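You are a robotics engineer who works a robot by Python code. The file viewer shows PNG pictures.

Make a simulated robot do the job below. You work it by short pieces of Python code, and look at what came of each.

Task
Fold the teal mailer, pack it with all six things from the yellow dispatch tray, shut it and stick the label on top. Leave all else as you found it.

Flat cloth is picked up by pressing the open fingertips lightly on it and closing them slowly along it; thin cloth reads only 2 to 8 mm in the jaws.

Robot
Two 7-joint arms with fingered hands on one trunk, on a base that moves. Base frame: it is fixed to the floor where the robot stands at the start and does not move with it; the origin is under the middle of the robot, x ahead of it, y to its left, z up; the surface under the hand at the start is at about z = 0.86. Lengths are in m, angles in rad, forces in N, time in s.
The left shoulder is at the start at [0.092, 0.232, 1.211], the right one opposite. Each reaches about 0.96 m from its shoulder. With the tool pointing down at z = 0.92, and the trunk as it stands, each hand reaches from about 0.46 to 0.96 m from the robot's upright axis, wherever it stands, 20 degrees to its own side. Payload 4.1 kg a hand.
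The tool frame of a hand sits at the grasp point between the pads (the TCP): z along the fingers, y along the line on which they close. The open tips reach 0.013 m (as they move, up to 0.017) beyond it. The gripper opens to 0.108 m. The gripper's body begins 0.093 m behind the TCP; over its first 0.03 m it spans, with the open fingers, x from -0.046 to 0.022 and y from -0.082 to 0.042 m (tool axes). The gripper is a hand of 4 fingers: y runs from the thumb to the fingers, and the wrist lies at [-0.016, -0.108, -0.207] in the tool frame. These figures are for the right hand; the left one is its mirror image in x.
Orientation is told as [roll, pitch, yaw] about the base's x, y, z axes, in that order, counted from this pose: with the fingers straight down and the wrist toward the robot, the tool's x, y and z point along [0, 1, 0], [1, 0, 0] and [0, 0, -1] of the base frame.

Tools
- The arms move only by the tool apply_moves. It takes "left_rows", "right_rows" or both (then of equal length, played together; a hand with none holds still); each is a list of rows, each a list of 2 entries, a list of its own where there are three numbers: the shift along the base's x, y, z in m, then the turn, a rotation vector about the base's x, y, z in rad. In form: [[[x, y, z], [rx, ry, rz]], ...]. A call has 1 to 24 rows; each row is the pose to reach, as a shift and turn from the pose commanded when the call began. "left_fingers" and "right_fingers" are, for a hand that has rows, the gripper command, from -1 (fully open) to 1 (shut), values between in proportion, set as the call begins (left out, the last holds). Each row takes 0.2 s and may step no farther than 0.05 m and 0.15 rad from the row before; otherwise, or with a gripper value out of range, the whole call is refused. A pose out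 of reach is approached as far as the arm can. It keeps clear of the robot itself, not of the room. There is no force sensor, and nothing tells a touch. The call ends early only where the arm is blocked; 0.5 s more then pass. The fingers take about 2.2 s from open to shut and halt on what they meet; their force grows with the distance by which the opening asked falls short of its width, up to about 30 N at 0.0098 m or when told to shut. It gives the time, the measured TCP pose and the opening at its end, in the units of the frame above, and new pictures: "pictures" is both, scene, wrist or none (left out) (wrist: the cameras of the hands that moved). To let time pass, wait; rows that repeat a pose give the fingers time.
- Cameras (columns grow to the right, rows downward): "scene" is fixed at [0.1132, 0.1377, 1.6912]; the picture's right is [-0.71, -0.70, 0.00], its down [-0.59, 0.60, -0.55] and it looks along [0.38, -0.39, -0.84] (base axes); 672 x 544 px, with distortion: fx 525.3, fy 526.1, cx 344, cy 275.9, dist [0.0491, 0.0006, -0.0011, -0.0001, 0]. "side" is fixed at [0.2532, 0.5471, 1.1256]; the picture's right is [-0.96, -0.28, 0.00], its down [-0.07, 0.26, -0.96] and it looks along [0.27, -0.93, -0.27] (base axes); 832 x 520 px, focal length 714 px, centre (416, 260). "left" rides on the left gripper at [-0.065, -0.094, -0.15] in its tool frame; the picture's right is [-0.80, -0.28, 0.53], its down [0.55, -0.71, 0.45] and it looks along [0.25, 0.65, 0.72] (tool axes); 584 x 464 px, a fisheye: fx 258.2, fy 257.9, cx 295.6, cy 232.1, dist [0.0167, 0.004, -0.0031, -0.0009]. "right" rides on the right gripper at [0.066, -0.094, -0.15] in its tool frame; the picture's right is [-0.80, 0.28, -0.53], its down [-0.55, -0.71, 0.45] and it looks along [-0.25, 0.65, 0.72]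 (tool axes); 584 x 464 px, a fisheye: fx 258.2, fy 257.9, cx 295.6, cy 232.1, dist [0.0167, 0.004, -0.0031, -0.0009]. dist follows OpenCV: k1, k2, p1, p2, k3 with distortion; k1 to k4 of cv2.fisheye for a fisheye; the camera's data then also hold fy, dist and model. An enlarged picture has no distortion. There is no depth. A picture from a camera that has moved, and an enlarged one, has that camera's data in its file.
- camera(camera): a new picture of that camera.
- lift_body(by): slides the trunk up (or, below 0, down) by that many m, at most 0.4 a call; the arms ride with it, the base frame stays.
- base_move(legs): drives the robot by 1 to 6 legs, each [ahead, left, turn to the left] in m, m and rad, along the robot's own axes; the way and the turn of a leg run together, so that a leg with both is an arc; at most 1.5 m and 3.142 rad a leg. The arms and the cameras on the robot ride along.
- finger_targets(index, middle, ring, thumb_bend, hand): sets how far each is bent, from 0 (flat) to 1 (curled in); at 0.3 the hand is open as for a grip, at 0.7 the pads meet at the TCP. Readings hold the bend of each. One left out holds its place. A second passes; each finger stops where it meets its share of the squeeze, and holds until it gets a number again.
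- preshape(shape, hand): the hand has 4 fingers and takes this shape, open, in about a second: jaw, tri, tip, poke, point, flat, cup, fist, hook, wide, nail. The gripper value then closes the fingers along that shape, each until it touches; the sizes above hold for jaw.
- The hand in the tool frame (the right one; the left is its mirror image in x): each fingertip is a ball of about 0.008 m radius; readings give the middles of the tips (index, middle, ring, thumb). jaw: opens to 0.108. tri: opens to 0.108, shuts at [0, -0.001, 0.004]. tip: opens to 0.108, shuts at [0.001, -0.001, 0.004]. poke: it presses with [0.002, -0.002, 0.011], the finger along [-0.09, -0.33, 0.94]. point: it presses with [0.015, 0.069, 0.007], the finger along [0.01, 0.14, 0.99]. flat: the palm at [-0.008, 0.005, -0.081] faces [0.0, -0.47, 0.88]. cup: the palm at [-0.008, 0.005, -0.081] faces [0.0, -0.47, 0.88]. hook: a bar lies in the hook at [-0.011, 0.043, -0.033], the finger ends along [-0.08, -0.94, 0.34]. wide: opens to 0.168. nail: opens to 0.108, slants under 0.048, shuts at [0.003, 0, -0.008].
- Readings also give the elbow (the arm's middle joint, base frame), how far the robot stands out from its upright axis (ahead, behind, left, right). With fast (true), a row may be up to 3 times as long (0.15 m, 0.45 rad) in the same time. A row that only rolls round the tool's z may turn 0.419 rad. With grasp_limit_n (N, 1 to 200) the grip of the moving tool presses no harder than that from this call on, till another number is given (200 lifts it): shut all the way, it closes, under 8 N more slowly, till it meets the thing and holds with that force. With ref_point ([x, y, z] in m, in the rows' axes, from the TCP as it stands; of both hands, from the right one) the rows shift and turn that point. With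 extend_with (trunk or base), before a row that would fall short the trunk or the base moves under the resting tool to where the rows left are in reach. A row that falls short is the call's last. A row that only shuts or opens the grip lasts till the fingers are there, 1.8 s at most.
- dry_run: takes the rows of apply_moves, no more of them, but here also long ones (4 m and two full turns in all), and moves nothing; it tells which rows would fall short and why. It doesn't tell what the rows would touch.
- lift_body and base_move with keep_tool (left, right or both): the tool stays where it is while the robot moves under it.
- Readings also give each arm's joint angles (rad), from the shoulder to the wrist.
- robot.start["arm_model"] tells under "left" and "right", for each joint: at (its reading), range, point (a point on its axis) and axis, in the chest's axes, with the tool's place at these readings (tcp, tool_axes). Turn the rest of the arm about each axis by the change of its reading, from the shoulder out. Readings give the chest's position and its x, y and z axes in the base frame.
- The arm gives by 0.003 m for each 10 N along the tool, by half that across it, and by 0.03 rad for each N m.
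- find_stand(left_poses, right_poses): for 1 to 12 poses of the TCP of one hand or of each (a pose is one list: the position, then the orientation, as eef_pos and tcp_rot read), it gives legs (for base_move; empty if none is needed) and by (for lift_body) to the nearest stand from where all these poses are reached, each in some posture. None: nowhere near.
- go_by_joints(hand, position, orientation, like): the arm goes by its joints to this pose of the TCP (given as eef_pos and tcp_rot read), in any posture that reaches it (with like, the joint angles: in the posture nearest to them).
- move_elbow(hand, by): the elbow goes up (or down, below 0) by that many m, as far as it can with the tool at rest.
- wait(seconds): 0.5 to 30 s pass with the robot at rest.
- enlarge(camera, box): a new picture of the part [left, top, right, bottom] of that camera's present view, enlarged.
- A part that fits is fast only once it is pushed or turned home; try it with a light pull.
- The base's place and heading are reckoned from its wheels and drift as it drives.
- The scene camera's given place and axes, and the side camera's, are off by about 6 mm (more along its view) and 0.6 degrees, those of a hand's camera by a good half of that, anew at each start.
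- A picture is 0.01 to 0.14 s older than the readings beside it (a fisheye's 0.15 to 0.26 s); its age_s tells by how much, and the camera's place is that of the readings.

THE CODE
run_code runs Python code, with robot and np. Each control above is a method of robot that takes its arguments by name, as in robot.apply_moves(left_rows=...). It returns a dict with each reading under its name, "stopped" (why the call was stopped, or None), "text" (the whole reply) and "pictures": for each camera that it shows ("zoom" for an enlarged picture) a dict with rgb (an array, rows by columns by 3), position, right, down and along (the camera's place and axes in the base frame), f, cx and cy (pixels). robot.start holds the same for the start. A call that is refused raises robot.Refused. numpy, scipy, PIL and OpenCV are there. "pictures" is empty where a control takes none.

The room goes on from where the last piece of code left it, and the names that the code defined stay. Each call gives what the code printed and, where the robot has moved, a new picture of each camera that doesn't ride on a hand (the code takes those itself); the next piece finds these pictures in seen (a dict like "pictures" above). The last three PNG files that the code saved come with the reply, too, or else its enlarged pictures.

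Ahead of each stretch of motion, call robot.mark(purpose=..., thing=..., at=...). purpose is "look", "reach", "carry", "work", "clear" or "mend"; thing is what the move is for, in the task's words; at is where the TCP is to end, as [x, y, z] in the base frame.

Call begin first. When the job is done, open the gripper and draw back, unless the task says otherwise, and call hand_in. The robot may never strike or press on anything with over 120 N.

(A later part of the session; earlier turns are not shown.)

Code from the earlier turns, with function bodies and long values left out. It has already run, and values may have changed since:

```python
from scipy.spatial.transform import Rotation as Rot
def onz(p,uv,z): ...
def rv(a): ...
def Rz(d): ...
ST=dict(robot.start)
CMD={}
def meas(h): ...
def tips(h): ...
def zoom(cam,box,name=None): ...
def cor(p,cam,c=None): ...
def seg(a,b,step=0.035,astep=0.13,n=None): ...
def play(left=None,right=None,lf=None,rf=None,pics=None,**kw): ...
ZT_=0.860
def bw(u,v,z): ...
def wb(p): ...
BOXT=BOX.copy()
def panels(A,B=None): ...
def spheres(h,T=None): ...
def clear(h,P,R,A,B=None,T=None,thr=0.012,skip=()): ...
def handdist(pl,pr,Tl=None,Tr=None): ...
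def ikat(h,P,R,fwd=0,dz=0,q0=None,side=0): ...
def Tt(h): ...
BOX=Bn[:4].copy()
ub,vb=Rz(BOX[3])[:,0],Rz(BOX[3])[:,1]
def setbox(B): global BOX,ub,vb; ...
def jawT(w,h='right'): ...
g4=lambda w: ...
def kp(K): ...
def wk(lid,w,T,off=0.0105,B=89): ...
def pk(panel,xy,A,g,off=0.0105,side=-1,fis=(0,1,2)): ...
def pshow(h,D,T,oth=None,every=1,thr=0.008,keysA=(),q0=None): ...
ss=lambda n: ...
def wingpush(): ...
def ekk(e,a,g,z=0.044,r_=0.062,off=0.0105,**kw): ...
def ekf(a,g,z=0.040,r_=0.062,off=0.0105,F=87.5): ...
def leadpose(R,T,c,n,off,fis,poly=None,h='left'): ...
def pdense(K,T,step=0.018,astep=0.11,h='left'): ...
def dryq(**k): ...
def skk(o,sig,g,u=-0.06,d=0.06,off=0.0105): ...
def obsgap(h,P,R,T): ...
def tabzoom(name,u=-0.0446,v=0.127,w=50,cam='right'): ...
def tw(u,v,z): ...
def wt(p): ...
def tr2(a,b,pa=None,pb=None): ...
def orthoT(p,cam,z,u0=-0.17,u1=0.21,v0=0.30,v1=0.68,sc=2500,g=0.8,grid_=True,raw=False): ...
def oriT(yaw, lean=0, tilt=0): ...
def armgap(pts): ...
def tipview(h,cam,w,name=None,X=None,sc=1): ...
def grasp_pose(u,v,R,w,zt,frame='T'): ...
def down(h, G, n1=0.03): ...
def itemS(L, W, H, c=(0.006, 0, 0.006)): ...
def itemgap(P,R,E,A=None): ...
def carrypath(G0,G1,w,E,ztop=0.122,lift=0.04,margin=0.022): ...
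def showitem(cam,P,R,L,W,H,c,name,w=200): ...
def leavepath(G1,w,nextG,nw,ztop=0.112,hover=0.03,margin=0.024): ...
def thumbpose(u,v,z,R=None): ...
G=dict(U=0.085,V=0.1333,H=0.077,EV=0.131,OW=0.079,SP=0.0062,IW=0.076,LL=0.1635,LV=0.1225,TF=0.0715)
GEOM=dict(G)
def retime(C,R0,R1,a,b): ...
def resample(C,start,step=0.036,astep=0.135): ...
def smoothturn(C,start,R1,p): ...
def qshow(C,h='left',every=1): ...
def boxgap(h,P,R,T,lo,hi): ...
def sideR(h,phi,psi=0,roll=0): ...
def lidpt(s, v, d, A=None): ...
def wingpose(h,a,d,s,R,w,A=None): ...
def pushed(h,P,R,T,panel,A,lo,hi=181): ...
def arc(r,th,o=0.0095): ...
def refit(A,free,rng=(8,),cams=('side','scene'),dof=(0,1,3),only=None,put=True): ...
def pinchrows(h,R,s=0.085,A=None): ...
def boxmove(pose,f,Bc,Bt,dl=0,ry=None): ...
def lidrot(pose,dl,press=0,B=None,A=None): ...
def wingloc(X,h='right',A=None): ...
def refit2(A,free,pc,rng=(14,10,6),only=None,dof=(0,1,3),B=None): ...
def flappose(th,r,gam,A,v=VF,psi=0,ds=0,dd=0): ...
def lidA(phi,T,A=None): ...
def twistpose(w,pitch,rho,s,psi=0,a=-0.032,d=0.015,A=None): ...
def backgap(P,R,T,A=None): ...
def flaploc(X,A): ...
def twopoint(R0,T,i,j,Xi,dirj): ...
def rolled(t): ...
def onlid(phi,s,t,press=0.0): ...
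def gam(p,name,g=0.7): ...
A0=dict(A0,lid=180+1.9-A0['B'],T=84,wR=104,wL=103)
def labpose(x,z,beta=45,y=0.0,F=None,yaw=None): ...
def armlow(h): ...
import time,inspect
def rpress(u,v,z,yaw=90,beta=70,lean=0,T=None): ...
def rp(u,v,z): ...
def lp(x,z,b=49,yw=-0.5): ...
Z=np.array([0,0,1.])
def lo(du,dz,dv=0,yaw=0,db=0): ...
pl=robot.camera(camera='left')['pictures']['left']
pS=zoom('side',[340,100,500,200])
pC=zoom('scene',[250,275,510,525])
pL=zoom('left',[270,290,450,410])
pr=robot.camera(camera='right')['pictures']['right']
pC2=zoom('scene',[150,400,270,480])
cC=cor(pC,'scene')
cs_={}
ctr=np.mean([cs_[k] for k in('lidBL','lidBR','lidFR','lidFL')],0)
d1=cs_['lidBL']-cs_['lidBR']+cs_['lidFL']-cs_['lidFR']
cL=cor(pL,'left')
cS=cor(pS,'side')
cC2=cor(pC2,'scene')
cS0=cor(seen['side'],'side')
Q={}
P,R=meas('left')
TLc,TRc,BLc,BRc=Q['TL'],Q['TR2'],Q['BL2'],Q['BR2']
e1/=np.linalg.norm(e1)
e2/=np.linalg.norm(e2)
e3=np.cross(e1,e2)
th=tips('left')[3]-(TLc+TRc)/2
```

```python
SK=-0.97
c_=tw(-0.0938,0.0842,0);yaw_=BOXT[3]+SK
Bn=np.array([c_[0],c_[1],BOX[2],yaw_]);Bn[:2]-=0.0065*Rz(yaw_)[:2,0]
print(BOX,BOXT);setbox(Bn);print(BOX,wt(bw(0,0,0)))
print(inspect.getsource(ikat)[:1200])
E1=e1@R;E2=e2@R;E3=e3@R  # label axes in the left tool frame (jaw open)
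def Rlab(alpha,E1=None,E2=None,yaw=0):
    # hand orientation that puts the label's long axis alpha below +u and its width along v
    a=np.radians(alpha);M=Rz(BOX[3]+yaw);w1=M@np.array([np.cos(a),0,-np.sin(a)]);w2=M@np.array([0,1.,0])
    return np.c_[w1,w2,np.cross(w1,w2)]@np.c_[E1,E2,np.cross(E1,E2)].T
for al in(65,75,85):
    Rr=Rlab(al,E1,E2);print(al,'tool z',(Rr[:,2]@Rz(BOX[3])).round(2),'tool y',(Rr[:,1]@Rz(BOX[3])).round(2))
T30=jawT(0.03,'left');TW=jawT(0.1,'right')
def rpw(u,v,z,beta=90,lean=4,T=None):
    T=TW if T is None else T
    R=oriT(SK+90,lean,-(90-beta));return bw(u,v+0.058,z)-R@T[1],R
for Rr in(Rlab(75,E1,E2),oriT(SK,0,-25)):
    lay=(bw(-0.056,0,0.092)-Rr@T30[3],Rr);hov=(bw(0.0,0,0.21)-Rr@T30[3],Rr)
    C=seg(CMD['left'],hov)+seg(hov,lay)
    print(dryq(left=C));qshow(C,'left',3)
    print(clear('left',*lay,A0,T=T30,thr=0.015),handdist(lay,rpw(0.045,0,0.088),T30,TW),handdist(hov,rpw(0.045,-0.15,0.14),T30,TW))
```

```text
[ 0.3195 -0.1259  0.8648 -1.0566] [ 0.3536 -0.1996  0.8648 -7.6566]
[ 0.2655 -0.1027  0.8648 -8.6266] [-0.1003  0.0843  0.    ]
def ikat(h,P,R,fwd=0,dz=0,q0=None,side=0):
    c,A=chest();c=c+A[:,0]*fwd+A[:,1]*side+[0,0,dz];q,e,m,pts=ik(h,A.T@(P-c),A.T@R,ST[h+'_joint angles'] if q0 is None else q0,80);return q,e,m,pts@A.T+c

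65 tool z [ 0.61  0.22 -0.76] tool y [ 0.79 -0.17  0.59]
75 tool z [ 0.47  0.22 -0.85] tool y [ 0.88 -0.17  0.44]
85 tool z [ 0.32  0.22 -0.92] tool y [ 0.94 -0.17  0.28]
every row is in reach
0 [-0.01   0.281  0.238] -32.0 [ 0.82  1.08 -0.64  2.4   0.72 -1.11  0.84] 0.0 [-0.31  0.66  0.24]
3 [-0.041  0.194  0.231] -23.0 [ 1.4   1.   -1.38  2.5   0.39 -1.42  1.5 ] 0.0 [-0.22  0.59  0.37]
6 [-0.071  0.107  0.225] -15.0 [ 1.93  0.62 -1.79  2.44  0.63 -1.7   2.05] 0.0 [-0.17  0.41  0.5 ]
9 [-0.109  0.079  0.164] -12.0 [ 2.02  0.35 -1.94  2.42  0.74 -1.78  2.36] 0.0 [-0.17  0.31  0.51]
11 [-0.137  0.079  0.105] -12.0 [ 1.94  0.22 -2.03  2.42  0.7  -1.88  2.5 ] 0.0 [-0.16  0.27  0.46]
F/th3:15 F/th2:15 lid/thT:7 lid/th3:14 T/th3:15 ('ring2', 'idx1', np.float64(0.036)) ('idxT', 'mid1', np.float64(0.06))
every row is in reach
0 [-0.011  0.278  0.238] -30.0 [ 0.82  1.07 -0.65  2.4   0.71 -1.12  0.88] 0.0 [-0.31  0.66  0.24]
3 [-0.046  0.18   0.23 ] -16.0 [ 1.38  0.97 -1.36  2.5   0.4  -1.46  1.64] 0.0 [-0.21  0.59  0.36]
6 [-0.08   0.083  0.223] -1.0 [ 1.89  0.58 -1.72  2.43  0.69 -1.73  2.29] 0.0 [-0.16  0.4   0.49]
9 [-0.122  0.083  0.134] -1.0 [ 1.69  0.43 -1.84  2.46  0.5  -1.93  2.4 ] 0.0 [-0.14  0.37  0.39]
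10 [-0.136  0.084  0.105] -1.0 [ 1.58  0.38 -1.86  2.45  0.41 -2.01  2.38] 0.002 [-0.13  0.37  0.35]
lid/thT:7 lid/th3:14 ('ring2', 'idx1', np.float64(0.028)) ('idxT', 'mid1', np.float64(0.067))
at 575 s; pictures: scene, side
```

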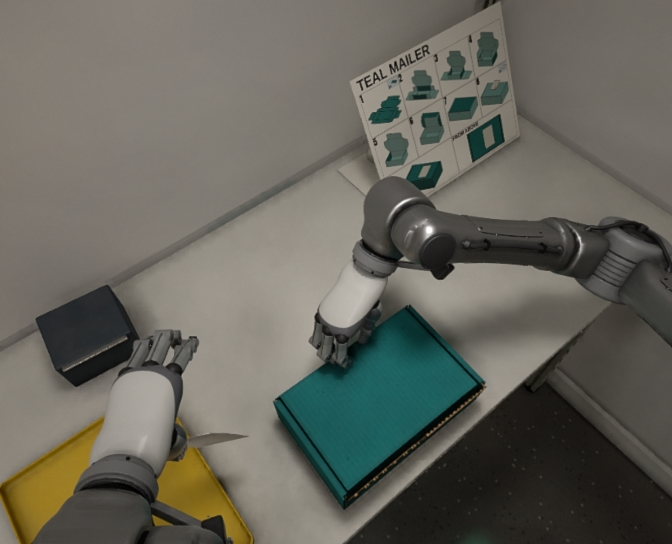

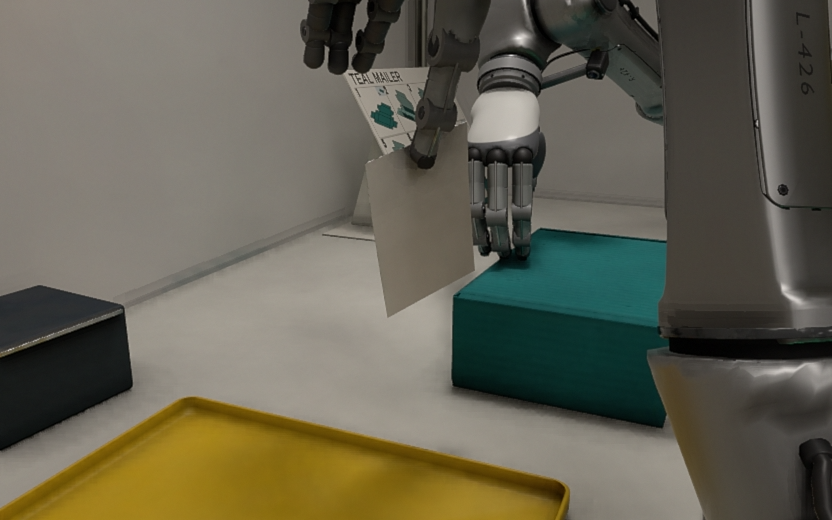

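```python
print(wb(tips('right')).round(4).tolist(),TW)
def rpw(u,v,z,beta=89,lean=4,T=None):
    T=TW if T is None else T
    R=oriT(SK+90,lean,-(90-beta));return bw(u,v+0.057,z)-R@T[1],R
ab=rpw(0.02,0,0.100);pr_=rpw(0.02,0,0.0845)
P0r,R0r=CMD['right'];wv=Rot.from_matrix(ab[1]@R0r.T).as_rotvec()
c1=P0r+Z*0.045;c2=ab[0]+Z*0.025
K=[((1-t)**3*P0r+3*t*(1-t)**2*c1+3*t*t*(1-t)*c2+t**3*ab[0],rv(wv*min(1,max(0,t*1.3-0.15)))@R0r) for t in np.linspace(0,1,41)[1:]]
C=resample(K,CMD['right'],0.014)+seg(ab,pr_,n=3)
SL=[rpw(0.02+d,0,0.0845) for d in(0.005,0.015,0.028,0.042,0.055,0.065,0.07)]
print(len(C),wb(pr_[0]+TW@pr_[1].T).round(4).tolist(),dryq(right=C+SL))
print(min(handdist(meas('left'),c,Tt('left'),TW)[2] for c in C+SL))
robot.mark(purpose='mend',thing='teal mailer (slide it back from the table edge)',at=list(map(float,SL[-1][0])))
r=play(right=C,rf=g4(0.1))
e_=(wb(meas('right')[0])-wb(CMD['right'][0]));print('err',e_.round(4),ST['right_opening'],wb(tips('right')).round(4).tolist())
pS=zoom('side',[440,160,680,330]);gam(pS,'a.png',0.7)
if not r.get('stopped') and 0.001<e_[2]<0.008:
    r=play(right=SL)
    print('err',(wb(meas('right')[0])-wb(CMD['right'][0])).round(4))
pC=zoom('scene',[230,240,490,490]);gam(pC,'c.png',0.7)
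```

```text
[[0.0688, 0.0072, 0.0897], [0.0865, 0.0095, 0.089], [0.1049, 0.0141, 0.0916], [0.0841, -0.0329, 0.0896]] [[ 0.009   0.0571  0.0042]
 [-0.01    0.058   0.0042]
 [-0.028   0.058   0.0002]
 [-0.0064 -0.0571  0.0022]]
11 [[0.001, 0.0561, 0.0858], [0.02, 0.057, 0.0845], [0.0382, 0.0569, 0.0872], [0.0164, -0.0582, 0.0847]] every row is in reach
0.153
err [-0.0011  0.001   0.0032] 0.1016 [[0.0005, 0.0576, 0.0891], [0.0189, 0.0584, 0.0885], [0.0375, 0.0585, 0.0909], [0.0152, -0.0578, 0.087]]
err [-0.0022  0.0002  0.0053]
at 582 s; pictures: scene, side, a.png, c.png
```

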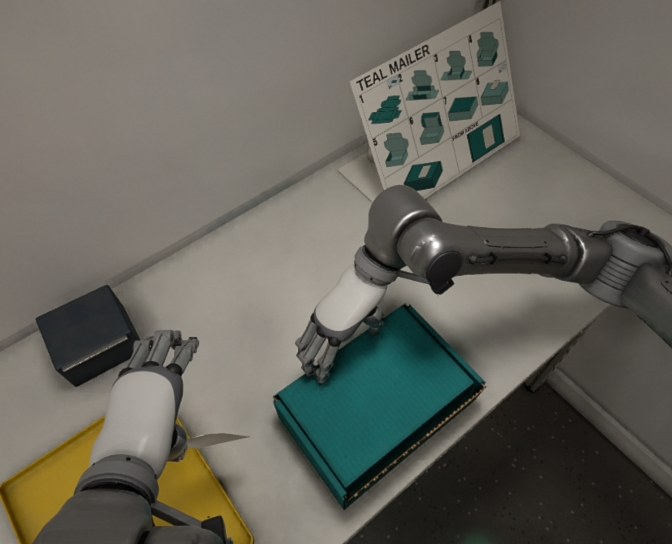

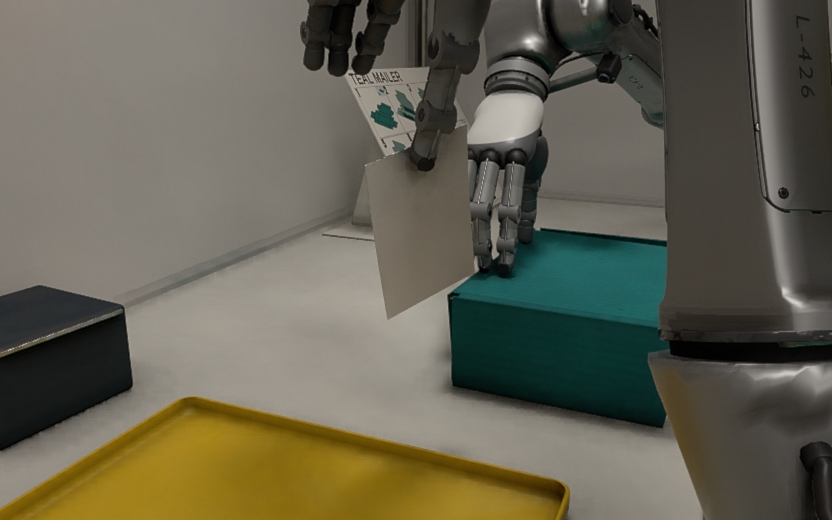

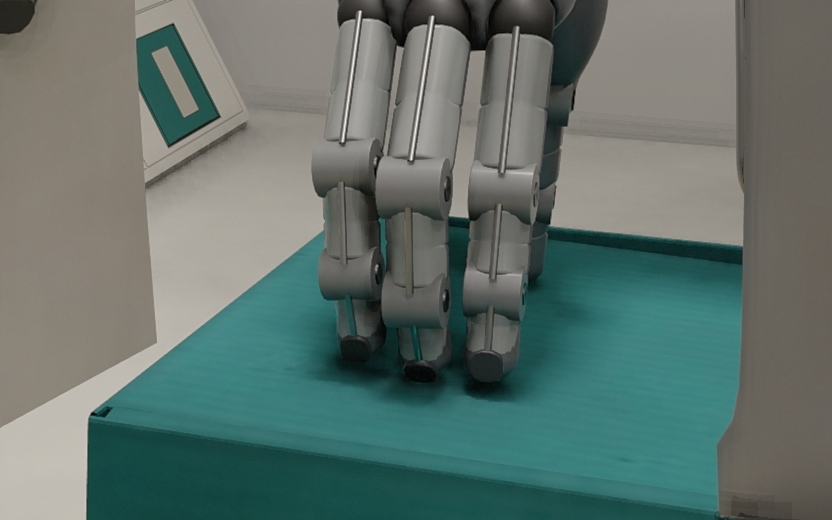

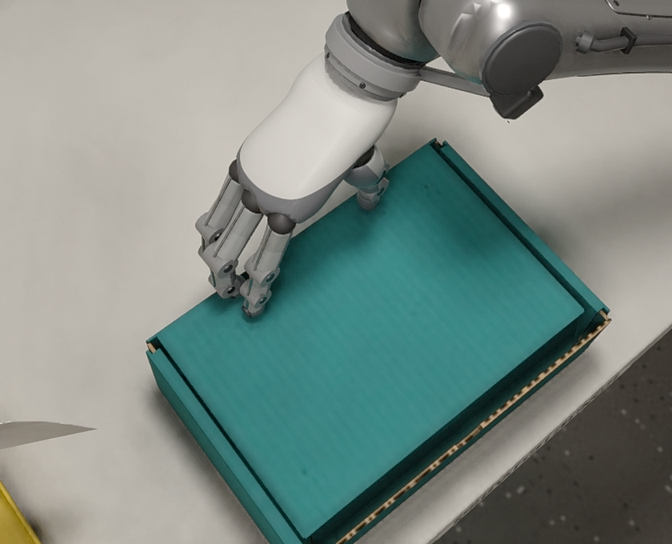

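```python
print(G if not isinstance(G,tuple) else GEOM)
PN=panels(A0);print(wb(PN['F']).round(4))
UF=float(wb(PN['F'])[:,0].min());print(UF)
DU=0.075
Ls=[]
for Rr in(Rlab(72,E1,E2),oriT(SK,0,-25)):
    for th in((-0.056,0,0.092),(-0.09,0,0.094),(-0.01,0,0.2)):
        Ls.append((bw(th[0]+DU,th[1],th[2])-Rr@T30[3],Rr))
SL_=np.vstack([np.c_[spheres('left',T30)[0][:,:3]@r_.T+p_,spheres('left',T30)[0][:,3]] for p_,r_ in Ls])
res=[]
for w in(0.0,0.05,0.108):
    T=jawT(w,'right');S,N=spheres('right',T)
    for phi in(10,20,30,40,50,60):
        for psi in range(-60,61,15):
            for roll in range(-90,91,15):
                Rr=sideR('right',phi,psi,roll);Xb=S[:,:3]@Rr.T@Rz(BOX[3])
                for nm in('midT','idxT','thT','idx3','mid3','ringT'):
                    i=N.index(nm)
                    for zc in(0.04,0.062):
                        off=np.array([UF-S[i,3]-0.001,-0.005,zc])-Xb[i];X=Xb+off
                        q=np.abs(X-np.array([0.0,0,0.04]))-np.array([-UF,0.135,0.043]);d=np.linalg.norm(np.maximum(q,0),axis=1)+np.minimum(q.max(1),0)-S[:,3]
                        if d.min()<-0.001: continue
                        tb=(X[:,2]-S[:,3]).min()
                        if tb<0.013: continue
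                        P_=bw(off[0]+DU,off[1],off[2]);W=S[:,:3]@Rr.T+P_
                        hd=(np.linalg.norm(W[:,None]-SL_[None,:,:3],axis=2)-S[:,3][:,None]-SL_[None,:,3]).min()
                        if hd>0.012: res.append((w,phi,psi,roll,nm,zc,round(hd,3),round(tb,3),off))
print(len(res))
out=[]
import random
random.seed(0)
for c in (res if len(res)<500 else random.sample(res,500)):
    Rr=sideR('right',*c[1:4]);q,e,m,pts=ikat('right',bw(*c[-1]),Rr)
    if e<0.001: out.append((round(float(np.min(m)),2),c[:-1],np.round(q,2),wt(pts[3]).round(2),wt(pts[5]).round(2),round(np.degrees(Rot.from_matrix(Rr@CMD['right'][1].T).magnitude())),c[-1]))
out.sort(key=lambda o:o[5]);print(len(out))
for o in out[:40]: print(o[:-1])
```

```text
{'U': 0.085, 'V': 0.1333, 'H': 0.077, 'EV': 0.131, 'OW': 0.079, 'SP': 0.0062, 'IW': 0.076, 'LL': 0.1635, 'LV': 0.1225, 'TF': 0.0715}
[[-0.0845 -0.1302  0.0048]
 [-0.0872 -0.1302  0.0813]
 [-0.0872  0.1302  0.0813]
 [-0.0845  0.1302  0.0048]]
-0.08716113767861601
28
20
(0.2, (0.0, 40, 60, 45, 'idxT', 0.04, np.float64(0.017), np.float64(0.015)), array([-0.3 ,  0.28, -1.  ,  2.31, -1.19, -1.01,  1.61]), array([-0.63, -0.2 , -0.03]), array([-0.43,  0.03,  0.1 ]), 113)
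(0.15, (0.0, 30, 45, 30, 'idxT', 0.062, np.float64(0.013), np.float64(0.028)), array([-0.37,  0.32, -0.88,  2.36, -1.05, -0.75,  1.78]), array([-0.65, -0.21, -0.02]), array([-0.42, -0.01,  0.1 ]), 115)
(0.18, (0.05, 30, 45, 30, 'idxT', 0.062, np.float64(0.014), np.float64(0.018)), array([-0.43,  0.31, -0.91,  2.33, -1.16, -0.71,  1.86]), array([-0.67, -0.21, -0.02]), array([-0.44,  0.  ,  0.09]), 115)
(0.15, (0.0, 20, 30, 15, 'midT', 0.04, np.float64(0.012), np.float64(0.017)), array([-0.43,  0.32, -0.77,  2.36, -0.75, -0.5 ,  1.82]), array([-0.67, -0.21, -0.02]), array([-0.4 , -0.04,  0.08]), 119)
(0.09, (0.108, 10, 15, 0, 'midT', 0.04, np.float64(0.02), np.float64(0.015)), array([-0.46,  0.48, -0.82,  2.42, -0.5 , -0.37,  1.95]), array([-0.68, -0.27,  0.01]), array([-0.42, -0.07,  0.07]), 122)
(0.08, (0.108, 10, 15, 0, 'idxT', 0.062, np.float64(0.017), np.float64(0.018)), array([-0.46,  0.49, -0.81,  2.43, -0.5 , -0.38,  1.97]), array([-0.68, -0.27,  0.01]), array([-0.42, -0.08,  0.07]), 122)
(0.24, (0.0, 30, 60, 30, 'idxT', 0.062, np.float64(0.012), np.float64(0.028)), array([-0.33,  0.22, -1.  ,  2.27, -1.34, -1.04,  1.95]), array([-0.64, -0.17, -0.04]), array([-0.43,  0.05,  0.1 ]), 128)
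(0.17, (0.108, 30, 45, 15, 'idxT', 0.062, np.float64(0.015), np.float64(0.014)), array([-0.41,  0.23, -1.08,  2.34, -1.2 , -0.99,  1.97]), array([-0.67, -0.18, -0.02]), array([-0.46,  0.04,  0.11]), 128)
(0.25, (0.0, 20, 45, 15, 'midT', 0.04, np.float64(0.017), np.float64(0.017)), array([-0.5 ,  0.16, -0.82,  2.27, -1.2 , -0.6 ,  2.11]), array([-0.7 , -0.15, -0.02]), array([-0.42,  0.01,  0.08]), 130)
(0.22, (0.0, 20, 45, 15, 'idxT', 0.062, np.float64(0.013), np.float64(0.022)), array([-0.51,  0.17, -0.81,  2.29, -1.17, -0.6 ,  2.08]), array([-0.7 , -0.15, -0.02]), array([-0.43,  0.01,  0.08]), 130)
(0.27, (0.05, 20, 45, 15, 'midT', 0.04, np.float64(0.019), np.float64(0.017)), array([-0.52,  0.18, -0.87,  2.24, -1.32, -0.63,  2.22]), array([-0.7 , -0.16, -0.01]), array([-0.44,  0.03,  0.07]), 130)
(0.25, (0.05, 20, 45, 15, 'idxT', 0.062, np.float64(0.017), np.float64(0.022)), array([-0.53,  0.19, -0.86,  2.27, -1.3 , -0.62,  2.19]), array([-0.71, -0.16, -0.01]), array([-0.44,  0.02,  0.08]), 130)
(0.17, (0.108, 10, 30, 0, 'midT', 0.04, np.float64(0.02), np.float64(0.015)), array([-0.66,  0.16, -0.82,  2.34, -0.84, -0.36,  1.99]), array([-0.75, -0.14,  0.01]), array([-0.45, -0.01,  0.07]), 133)
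(0.16, (0.108, 10, 30, 0, 'idxT', 0.062, np.float64(0.017), np.float64(0.018)), array([-0.65,  0.17, -0.82,  2.36, -0.84, -0.37,  2.  ]), array([-0.75, -0.15,  0.01]), array([-0.45, -0.01,  0.07]), 133)
(0.27, (0.05, 30, 60, 15, 'idxT', 0.062, np.float64(0.014), np.float64(0.025)), array([-0.36,  0.09, -1.09,  2.24, -1.35, -1.21,  2.06]), array([-0.65, -0.12, -0.04]), array([-0.45,  0.09,  0.12]), 140)
(0.33, (0.108, 30, 60, 15, 'idxT', 0.062, np.float64(0.013), np.float64(0.014)), array([-0.36,  0.08, -1.15,  2.19, -1.42, -1.24,  2.11]), array([-0.65, -0.12, -0.04]), array([-0.46,  0.11,  0.11]), 140)
(0.26, (0.0, 10, 45, 0, 'idxT', 0.062, np.float64(0.012), np.float64(0.018)), array([-0.65, -0.01, -0.74,  2.25, -1.16, -0.42,  2.26]), array([-0.74, -0.08,  0.01]), array([-0.43,  0.02,  0.07]), 144)
(0.28, (0.05, 10, 45, 0, 'idxT', 0.062, np.float64(0.013), np.float64(0.018)), array([-0.67,  0.02, -0.79,  2.23, -1.33, -0.44,  2.42]), array([-0.75, -0.09,  0.01]), array([-0.45,  0.03,  0.07]), 144)
(0.08, (0.108, 10, 45, 0, 'midT', 0.04, np.float64(0.02), np.float64(0.015)), array([-1.03, -0.32, -0.8 ,  2.21, -1.04, -0.05,  1.84]), array([-0.8 ,  0.06,  0.1 ]), array([-0.46,  0.06,  0.07]), 144)
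(0.1, (0.108, 10, 45, 0, 'idxT', 0.062, np.float64(0.017), np.float64(0.018)), array([-1.03, -0.3 , -0.8 ,  2.22, -1.09, -0.06,  1.9 ]), array([-0.8 ,  0.05,  0.1 ]), array([-0.47,  0.06,  0.07]), 144)
at 582 s; pictures: none, as the robot has not moved
```

```python
def boxd(X,r):
    q=np.abs(X-np.array([0.0,0,0.04]))-np.array([-UF,0.135,0.043]);return np.linalg.norm(np.maximum(q,0),axis=1)+np.minimum(q.max(1),0)-r
NL_=spheres('left',T30)[1]*len(Ls)
res=[];best=[]
for w in(0.0,0.03,0.06):
    T=jawT(w,'right');S,N=spheres('right',T)
    for yaw in(40,55,65,75,85):
        for beta in(15,25,35,45,55):
            for lean in(-30,-15,0,15,30):
                Rr=oriT(SK+yaw,lean,-(90-beta));Xb=S[:,:3]@Rr.T@Rz(BOX[3])
                for nm in('ringT','midT'):
                  for zc in(0.03,0.045,0.06):
                    for vc in(-0.005,-0.025):
                        i=N.index(nm);off=np.array([UF-S[i,3]-0.001,vc,zc])-Xb[i];X=Xb+off
                        d=boxd(X,S[:,3]);tb=(X[:,2]-S[:,3]).min()
                        if d.min()<-0.001 or tb<0.013: continue
                        W=S[:,:3]@Rr.T+bw(off[0]+DU,off[1],off[2])
                        D=np.linalg.norm(W[:,None]-SL_[None,:,:3],axis=2)-S[:,3][:,None]-SL_[None,:,3];a,b=np.unravel_index(D.argmin(),D.shape)
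                        res.append((round(float(D.min()),3),w,yaw,beta,lean,nm,zc,vc,round(float(tb),3),N[a],NL_[b],off))
res.sort(key=lambda o:-o[0]);print(len(res))
for c in res[:30]:
    Rr=oriT(SK+c[2],c[4],-(90-c[3]));q,e,m,pts=ikat('right',bw(*c[-1]),Rr)
    print(c[:-1],np.round(q,2),round(e,3),wt(pts[3]).round(2),wt(pts[5]).round(2),round(np.degrees(Rot.from_matrix(Rr@CMD['right'][1].T).magnitude())))
S,N=spheres('left',T30);print([(n,s.round(3).tolist()) for n,s in zip(N,S) if n not in('idx1','idx2','idx3','mid1','mid2','mid3','ring1','ring2','ring3')])
```

```text
214
(0.026, 0.0, 85, 35, 0, 'ringT', 0.045, -0.025, 0.014, 'mid1', 'th2') [-0.13  0.54 -0.15  2.35  1.86 -1.   -1.02] 0.0 [-0.54 -0.31 -0.  ] [-0.23 -0.17  0.07] 55
(0.023, 0.0, 75, 35, 0, 'ringT', 0.045, -0.025, 0.014, 'mid1', 'th2') [-0.19  0.65 -0.29  2.45  1.7  -0.67 -0.96] 0.0 [-0.56 -0.34  0.02] [-0.27 -0.16  0.07] 57
(0.021, 0.0, 85, 35, -15, 'ringT', 0.06, -0.025, 0.021, 'mid2', 'th2') [-0.13  0.55 -0.15  2.39  1.86 -0.99 -1.25] 0.0 [-0.54 -0.32 -0.  ] [-0.24 -0.17  0.08] 57
(0.021, 0.0, 85, 45, -30, 'ringT', 0.06, -0.025, 0.025, 'ring2', 'th2') [-0.06  0.84 -0.41  2.51  1.57 -0.63 -1.27] 0.009 [-0.51 -0.4   0.06] [-0.26 -0.16  0.11] 54
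(0.021, 0.0, 85, 45, -15, 'ringT', 0.045, -0.025, 0.016, 'mid1', 'th2') [-0.06  0.78 -0.35  2.48  1.63 -0.75 -1.05] 0.0 [-0.51 -0.38  0.05] [-0.25 -0.16  0.1 ] 48
(0.02, 0.0, 65, 35, 0, 'ringT', 0.045, -0.025, 0.014, 'mid1', 'th2') [-0.09  0.91 -0.85  2.38  0.09  0.05  0.39] 0.0 [-0.53 -0.41  0.07] [-0.31 -0.15  0.07] 60
(0.02, 0.0, 65, 35, 15, 'ringT', 0.045, -0.025, 0.016, 'idx2', 'th2') [-0.08  0.92 -0.81  2.44  0.44 -0.01  0.34] 0.0 [-0.52 -0.41  0.08] [-0.3  -0.15  0.07] 64
(0.018, 0.0, 75, 35, -15, 'ringT', 0.06, -0.025, 0.021, 'mid2', 'th2') [-0.18  0.71 -0.32  2.49  1.69 -0.62 -1.19] 0.0 [-0.55 -0.36  0.03] [-0.28 -0.16  0.08] 57
(0.018, 0.0, 75, 45, -15, 'ringT', 0.045, -0.025, 0.016, 'mid1', 'th2') [ 0.12  1.09 -0.98  2.47  0.37 -0.08 -0.01] 0.0 [-0.46 -0.44  0.13] [-0.29 -0.15  0.1 ] 49
(0.018, 0.0, 85, 35, 0, 'ringT', 0.06, -0.025, 0.029, 'mid2', 'th2') [-0.11  0.56 -0.15  2.38  1.85 -0.98 -0.97] 0.0 [-0.53 -0.32 -0.  ] [-0.23 -0.17  0.08] 55
(0.018, 0.0, 85, 45, 0, 'ringT', 0.045, -0.025, 0.023, 'mid1', 'th2') [-0.03  0.74 -0.3   2.45  1.67 -0.84 -0.8 ] 0.0 [-0.5  -0.37  0.04] [-0.23 -0.17  0.11] 45
(0.016, 0.0, 55, 35, 0, 'ringT', 0.045, -0.025, 0.014, 'mid1', 'th2') [-0.22  0.74 -0.76  2.32 -0.55 -0.01  0.89] 0.0 [-0.58 -0.36  0.03] [-0.35 -0.12  0.07] 65
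(0.016, 0.0, 55, 35, 15, 'ringT', 0.045, -0.025, 0.016, 'idx2', 'th2') [-0.21  0.75 -0.75  2.33 -0.46 -0.03  1.08] 0.0 [-0.58 -0.36  0.04] [-0.34 -0.13  0.07] 69
(0.016, 0.0, 55, 45, 15, 'ringT', 0.03, -0.025, 0.016, 'idx1', 'th2') [-0.03  0.92 -0.91  2.36 -0.51 -0.2   1.27] 0.0 [-0.51 -0.41  0.08] [-0.33 -0.13  0.1 ] 61
(0.016, 0.0, 75, 35, 0, 'ringT', 0.06, -0.025, 0.029, 'mid2', 'th2') [-0.17  0.68 -0.29  2.49  1.67 -0.64 -0.9 ] 0.0 [-0.55 -0.35  0.03] [-0.27 -0.16  0.08] 57
(0.016, 0.0, 75, 45, -30, 'ringT', 0.06, -0.025, 0.025, 'ring1', 'th1') [ 0.1   1.07 -0.98  2.38 -0.33  0.    0.41] 0.0 [-0.47 -0.44  0.12] [-0.3  -0.15  0.11] 54
(0.015, 0.0, 75, 45, 0, 'ringT', 0.045, -0.025, 0.023, 'mid1', 'th2') [-0.03  0.91 -0.56  2.51  1.27 -0.45 -0.51] 0.023 [-0.5  -0.41  0.08] [-0.27 -0.16  0.1 ] 47
(0.015, 0.0, 85, 45, -15, 'ringT', 0.06, -0.025, 0.031, 'mid2', 'th2') [-0.05  0.78 -0.34  2.51  1.61 -0.76 -1.  ] 0.0 [-0.51 -0.38  0.05] [-0.25 -0.16  0.12] 48
(0.014, 0.0, 65, 35, -15, 'ringT', 0.06, -0.025, 0.021, 'mid2', 'th2') [-0.09  0.9  -0.83  2.35 -0.27  0.08  0.49] 0.0 [-0.53 -0.4   0.07] [-0.32 -0.14  0.08] 60
(0.013, 0.0, 85, 45, 0, 'ringT', 0.06, -0.025, 0.038, 'mid2', 'th2') [-0.02  0.75 -0.29  2.48  1.66 -0.84 -0.75] 0.0 [-0.49 -0.37  0.04] [-0.23 -0.17  0.12] 45
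(0.012, 0.0, 65, 35, 0, 'ringT', 0.06, -0.025, 0.029, 'mid2', 'th2') [-0.08  0.91 -0.83  2.38 -0.09  0.04  0.58] 0.0 [-0.52 -0.41  0.08] [-0.31 -0.15  0.08] 60
(0.012, 0.0, 65, 35, 15, 'ringT', 0.06, -0.025, 0.031, 'idx2', 'th2') [-0.08  0.93 -0.81  2.43  0.2  -0.01  0.58] 0.0 [-0.52 -0.41  0.08] [-0.3  -0.15  0.09] 64
(0.012, 0.0, 65, 45, -15, 'ringT', 0.045, -0.025, 0.016, 'mid1', 'th1') [ 0.04  1.   -0.96  2.36 -0.6  -0.12  0.89] 0.0 [-0.48 -0.42  0.1 ] [-0.32 -0.13  0.1 ] 52
(0.012, 0.0, 65, 45, 0, 'ringT', 0.045, -0.025, 0.023, 'mid1', 'th2') [ 0.07  1.02 -0.96  2.38 -0.39 -0.11  0.97] 0.0 [-0.48 -0.43  0.11] [-0.31 -0.14  0.11] 51
(0.011, 0.0, 75, 45, -15, 'ringT', 0.06, -0.025, 0.031, 'mid1', 'th2') [ 0.14  1.11 -0.99  2.48  0.24 -0.08  0.15] 0.0 [-0.45 -0.45  0.14] [-0.29 -0.15  0.12] 49
(0.011, 0.03, 85, 45, 0, 'ringT', 0.06, -0.025, 0.017, 'mid2', 'th2') [-0.05  0.75 -0.26  2.45  1.72 -0.86 -0.82] 0.0 [-0.51 -0.37  0.04] [-0.23 -0.18  0.11] 45
(0.01, 0.0, 40, 35, 0, 'ringT', 0.045, -0.025, 0.014, 'idx1', 'th1') [-0.34  0.53 -0.75  2.32 -0.9  -0.18  1.03] 0.0 [-0.63 -0.29  0.  ] [-0.39 -0.08  0.07] 74
(0.01, 0.0, 40, 35, 15, 'ringT', 0.045, -0.025, 0.016, 'idx2', 'th2') [-0.34  0.54 -0.74  2.33 -0.84 -0.19  1.25] 0.0 [-0.63 -0.3   0.  ] [-0.38 -0.08  0.07] 79
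(0.01, 0.0, 55, 35, -15, 'ringT', 0.06, -0.025, 0.021, 'mid2', 'th2') [-0.2   0.76 -0.76  2.33 -0.71 -0.02  0.82] 0.0 [-0.57 -0.37  0.04] [-0.35 -0.12  0.08] 63
(0.01, 0.0, 85, 55, -15, 'ringT', 0.045, -0.025, 0.018, 'mid1', 'th1') [ 0.07  0.95 -0.59  2.51  1.21 -0.62 -0.65] 0.048 [-0.47 -0.42  0.09] [-0.25 -0.16  0.13] 39
[('idxT', [-0.009, 0.023, 0.004, 0.008]), ('palm', [-0.01, 0.036, -0.092, 0.014]), ('palm', [-0.008, 0.02, -0.103, 0.015]), ('palm', [-0.005, 0.004, -0.113, 0.016]), ('palm', [-0.003, -0.013, -0.124, 0.018]), ('palm', [-0.001, -0.029, -0.134, 0.019]), ('palm', [0.001, -0.045, -0.145, 0.02]), ('midT', [0.01, 0.023, 0.004, 0.008]), ('palm', [0.011, 0.039, -0.094, 0.014]), ('palm', [0.012, 0.022, -0.104, 0.015]), ('palm', [0.012, 0.005, -0.114, 0.016]), ('palm', [0.013, -0.011, -0.125, 0.018]), ('palm', [0.013, -0.028, -0.135, 0.019]), ('palm', [0.014, -0.045, -0.145, 0.02]), ('ringT', [0.028, 0.023, 0.0, 0.008]), ('palm', [0.032, 0.036, -0.09, 0.014]), ('palm', [0.031, 0.02, -0.101, 0.015]), ('palm', [0.03, 0.004, -0.112, 0.016]), ('palm', [0.029, -0.013, -0.123, 0.018]), ('palm', [0.028, -0.029, -0.134, 0.019]), ('palm', [0.027, -0.045, -0.145, 0.02]), ('th1', [0.003, -0.03, -0.112, 0.021]), ('th1', [0.003, -0.033, -0.1, 0.019]), ('th1', [0.003, -0.036, -0.087, 0.018]), ('th1', [0.002, -0.039, -0.075, 0.016]), ('th1', [0.002, -0.042, -0.063, 0.014]), ('th2', [0.002, -0.042, -0.063, 0.012]), ('th2', [0.002, -0.041, -0.049, 0.012]), ('th2', [0.002, -0.04, -0.034, 0.011]), ('th2', [0.002, -0.038, -0.02, 0.01]), ('th3', [0.002, -0.038, -0.02, 0.01]), ('th3', [0.001, -0.031, -0.009, 0.009]), ('thT', [0.001, -0.023, 0.003, 0.008]), ('wrist', [0.016, -0.055, -0.155, 0.036]), ('wrist', [0.016, -0.073, -0.172, 0.042]), ('wrist', [0.016, -0.09, -0.19, 0.049]), ('wrist',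 [0.016, -0.108, -0.207, 0.055]), ('cam', [-0.066, -0.096, -0.158, 0.02]), ('cam', [-0.051, -0.091, -0.165, 0.016]), ('cam', [-0.035, -0.085, -0.173, 0.012]), ('cam', [-0.02, -0.08, -0.18, 0.008])]
at 582 s; pictures: none, as the robot has not moved
```

```python
T0R=jawT(0.004,'right');RB=oriT(SK+83,0,-(90-44))
def bs(du,v=0.004,z=0.048,R=None):
    R=RB if R is None else R
    return bw(UF-0.008+du,v,z)-R@T0R[2],R
pre=bs(-0.014,0.004,0.05)
print(clear('right',*bs(0),A0,T=T0R,thr=0.015))
P0r,R0r=CMD['right'];wv=Rot.from_matrix(RB@R0r.T).as_rotvec()
c1=P0r+Z*0.085-ub*0.02;c2=pre[0]+Z*0.13-ub*0.035
K=[((1-t)**3*P0r+3*t*(1-t)**2*c1+3*t*t*(1-t)*c2+t**3*pre[0],rv(wv*np.clip((t-0.15)/0.75,0,1))@R0r) for t in np.linspace(0,1,81)[1:]]
C=resample(K,CMD['right'],0.022)
for i,c in enumerate(C):
    T=jawT(max(0.004,0.1-0.0098*(i+1)),'right');print(i,wb(c[0]).round(3),clear('right',*c,A0,T=T,thr=0.012),handdist(meas('left'),c,Tt('left'),T)[2])
PUSH=[bs(d) for d in(-0.004,0.005,0.016,0.029,0.042,0.055,0.067,0.075)]
print(dryq(right=C+PUSH));qshow(C+PUSH,'right',3)
```

```text
F/ring2:-1 F/ring3:0 F/ringT:1 lid/ring2:12 lid/ring3:14 T/ringT:10 T/ring2:11 T/ring3:11
0 [ 0.072 -0.001  0.107]  0.15
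1 [ 0.057 -0.001  0.122]  0.148
2 [ 0.039 -0.001  0.133]  0.156
3 [ 0.02  -0.001  0.14 ]  0.166
4 [-0.    -0.001  0.145]  0.179
5 [-0.021 -0.     0.147]  0.195
6 [-0.042 -0.     0.147]  0.213
7 [-0.063 -0.     0.144]  0.233
8 [-0.083 -0.     0.139]  0.252
9 [-0.102  0.     0.131]  0.263
10 [-0.119  0.     0.119]  0.276
11 [-0.132  0.     0.103]  0.292
12 [-0.14   0.     0.084]  0.309
13 [-0.141  0.     0.063]  0.322
14 [-0.138  0.     0.043]  0.33
every row is in reach
0 [-0.029  0.082  0.107] 89.0 [ 1.12  0.86 -0.95  1.94  1.69 -1.13 -0.29] 0.0 [-0.19 -0.32  0.27]
3 [-0.081  0.083  0.14 ] 87.0 [ 1.02  0.96 -0.83  2.17  1.66 -1.02 -0.18] 0.0 [-0.22 -0.36  0.26]
6 [-0.142  0.085  0.147] 86.0 [ 0.73  0.97 -0.62  2.41  1.52 -0.94 -0.09] 0.0 [-0.28 -0.38  0.19]
9 [-0.202  0.086  0.131] 84.0 [ 0.36  0.84 -0.44  2.51  1.36 -0.93 -0.14] 0.056 [-0.36 -0.38  0.1 ]
12 [-0.24   0.087  0.084] 82.0 [-0.    0.69 -0.36  2.51  1.42 -0.83 -0.52] 0.063 [-0.49 -0.35  0.03]
15 [-0.228  0.087  0.041] 82.0 [-0.04  0.66 -0.37  2.48  1.5  -0.82 -0.71] 0.0 [-0.5  -0.34  0.02]
18 [-0.195  0.086  0.041] 82.0 [ 0.03  0.63 -0.35  2.4   1.55 -0.85 -0.73] 0.0 [-0.48 -0.33  0.01]
21 [-0.157  0.086  0.041] 82.0 [ 0.11  0.6  -0.32  2.3   1.6  -0.89 -0.75] 0.0 [-0.45 -0.32  0.01]
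22 [-0.149  0.086  0.041] 82.0 [ 0.13  0.59 -0.32  2.27  1.61 -0.9  -0.76] 0.0 [-0.44 -0.32  0.01]
at 584 s; pictures: scene, side
```

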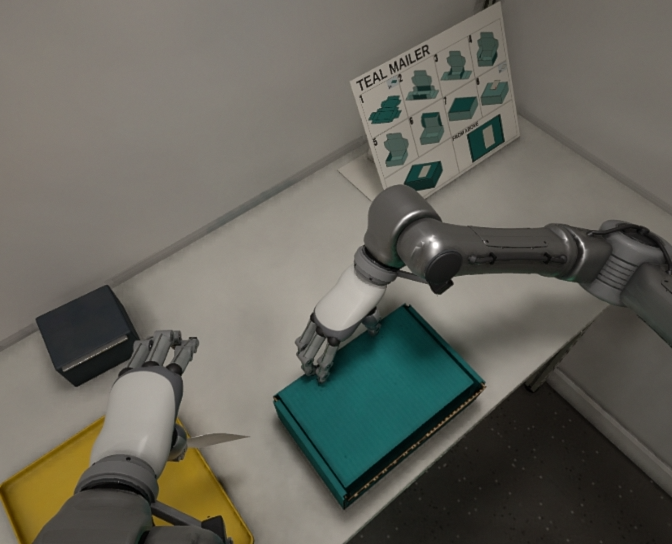

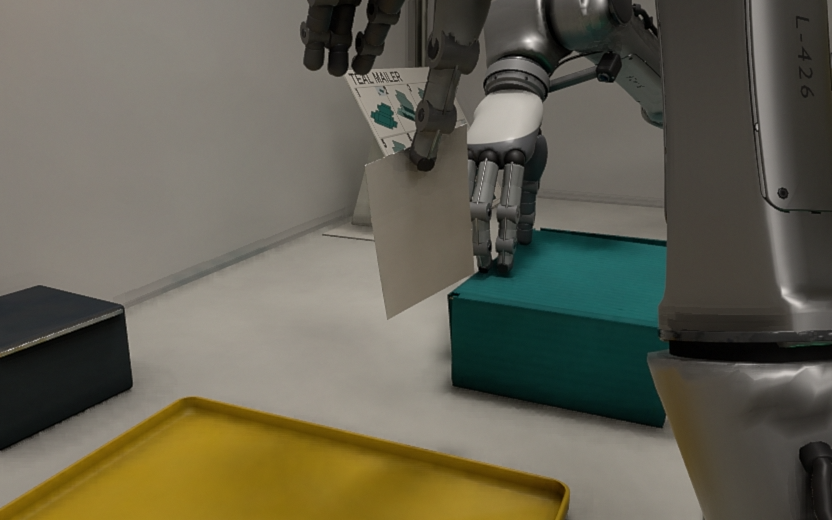

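```python
RB=oriT(SK+84,0,-(90-42))
pre=bs(-0.013,0.010,0.048)
wv=Rot.from_matrix(RB@R0r.T).as_rotvec()
c1=P0r+Z*0.07-ub*0.03;c2=pre[0]+Z*0.135-ub*0.012
K=[((1-t)**3*P0r+3*t*(1-t)**2*c1+3*t*t*(1-t)*c2+t**3*pre[0],rv(wv*np.clip((t-0.15)/0.65,0,1))@R0r) for t in np.linspace(0,1,81)[1:]]
C=resample(K,CMD['right'],0.021);ok=True
for i,c in enumerate(C):
    T=jawT(max(0.004,0.1-0.0098*(i+1)),'right');s_=clear('right',*c,A0,T=T,thr=0.006)
    if s_: print(i,wb(c[0]).round(3),s_);ok=False
PUSH=[bs(d,0.010,0.047) for d in(-0.004,0.005,0.016,0.029,0.042,0.055,0.067,0.075)]
d_=dryq(right=C+PUSH);print(len(C),d_,ok)
if ok and 'every row' in d_:
    robot.mark(purpose='mend',thing='teal mailer (push it back from the table edge)',at=list(map(float,PUSH[-1][0])))
    r=play(right=C+PUSH,rf=g4(0.004))
    print('err',(wb(meas('right')[0])-wb(CMD['right'][0])).round(4),armlow('right'),wb(tips('right')).round(4).tolist())
    pC=zoom('scene',[230,240,490,490]);gam(pC,'c.png',0.7)
    pS=zoom('side',[420,180,680,420]);gam(pS,'b.png',0.7)
```

```text
15 every row is in reach True
err [-0.0006 -0.0001  0.0011] ('elbow', array([-0.317, -0.422,  0.201]), 'j5', array([-0.272, -0.336,  0.149]), 'j6', array([-0.164, -0.134,  0.101]), 'j7', array([-0.157, -0.08 ,  0.096]), 'ax6', array([ 0.9 , -0.2 ,  0.38]), array([ 0.68,  1.12, -1.36,  2.19,  0.48,  0.26,  0.39])) [[-0.0569, 0.0173, 0.0451], [-0.0383, 0.0143, 0.046], [-0.021, 0.0104, 0.0471], [-0.0504, 0.0021, 0.0311]]
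at 594 s; pictures: scene, side, c.png, b.png
```

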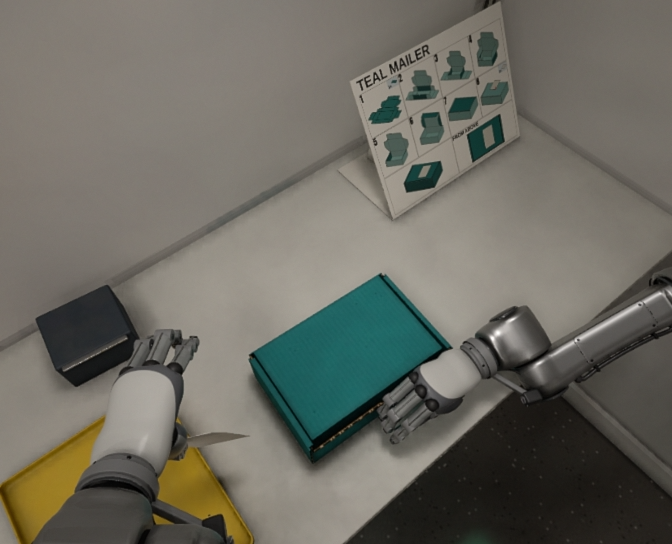

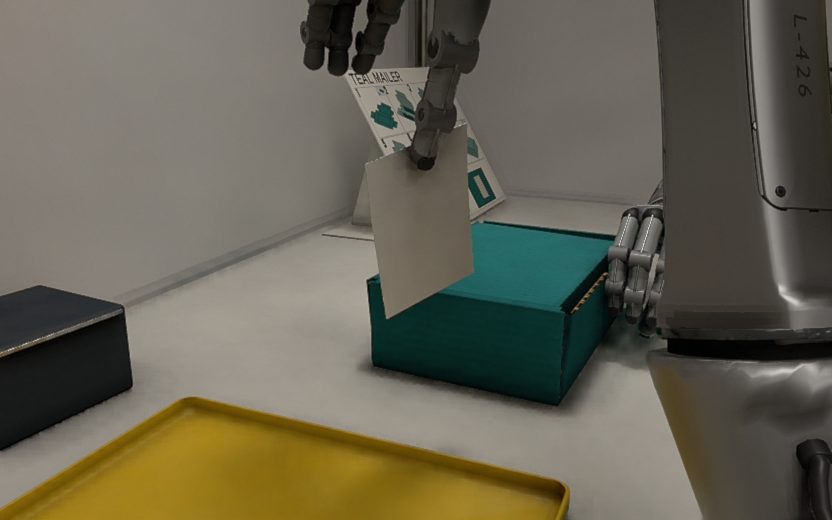

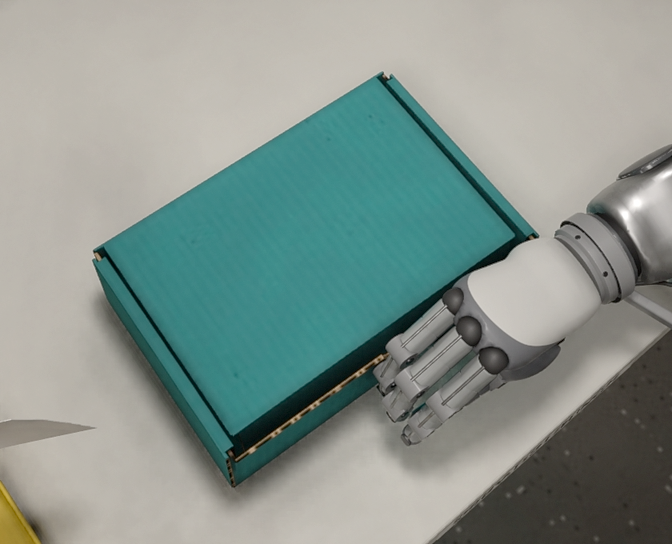

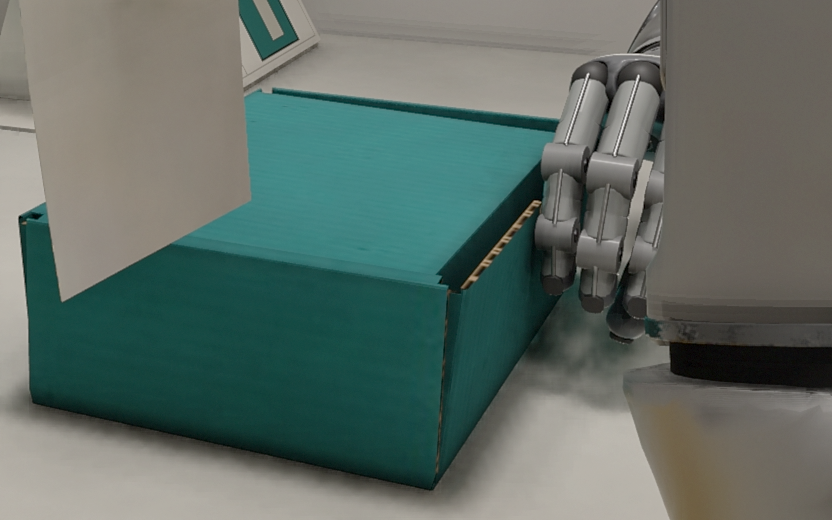

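```python
cC=cor(pC,'scene');cS=cor(pS,'side')
for n,a,b in[('lidBR',(260,90),(380,75)),('lidFL',(441,273),(234,437)),('wall back top',(19,213),(93,252)),('wall front bottom',(433,489),(233,487)),('front wall top L',(463,290),(236,459))]:
    X,e=tr2(a,b,cS,cC);print(n,wt(X).round(4),round(e,4))
cs_={}
for n,uv,z in[('lidBL',(103,248),0.083),('lidBR',(380,75),0.083),('lidFR',(517,236),0.080),('lidFL',(234,437),0.080)]:
    cs_[n]=wt(onz(cC,uv,ZT_+z));print(n,cs_[n].round(4))
ctr=np.mean(list(cs_.values()),0);d1=cs_['lidBL']-cs_['lidBR']+cs_['lidFL']-cs_['lidFR'];print(ctr,np.degrees(np.arctan2(-d1[0],d1[1])))
z1=zoom('side',[520,260,620,340]);gam(z1,'a.png',0.6)
z2=zoom('scene',[290,400,390,480]);gam(z2,'b.png',0.55)
pr=robot.camera(camera='right')['pictures']['right'];gam(pr,'c.png',0.7)
```

```text
lidBR [ 0.0613 -0.0505  0.082 ] 0.0005
lidFL [-0.0933  0.2056  0.0831] 0.0028
wall back top [0.0745 0.2061 0.0833] 0.001
wall front bottom [-0.099   0.2166  0.0035] 0.0003
front wall top L [-0.1037  0.2126  0.0803] 0.0011
lidBL [0.0723 0.1988 0.083 ]
lidBR [ 0.0611 -0.05    0.083 ]
lidFR [-0.1029 -0.0383  0.08  ]
lidFL [-0.0911  0.2053  0.08  ]
[-0.0151  0.0789  0.0815] -2.68514900463854
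at 597 s; pictures: a.png, b.png, c.png
```

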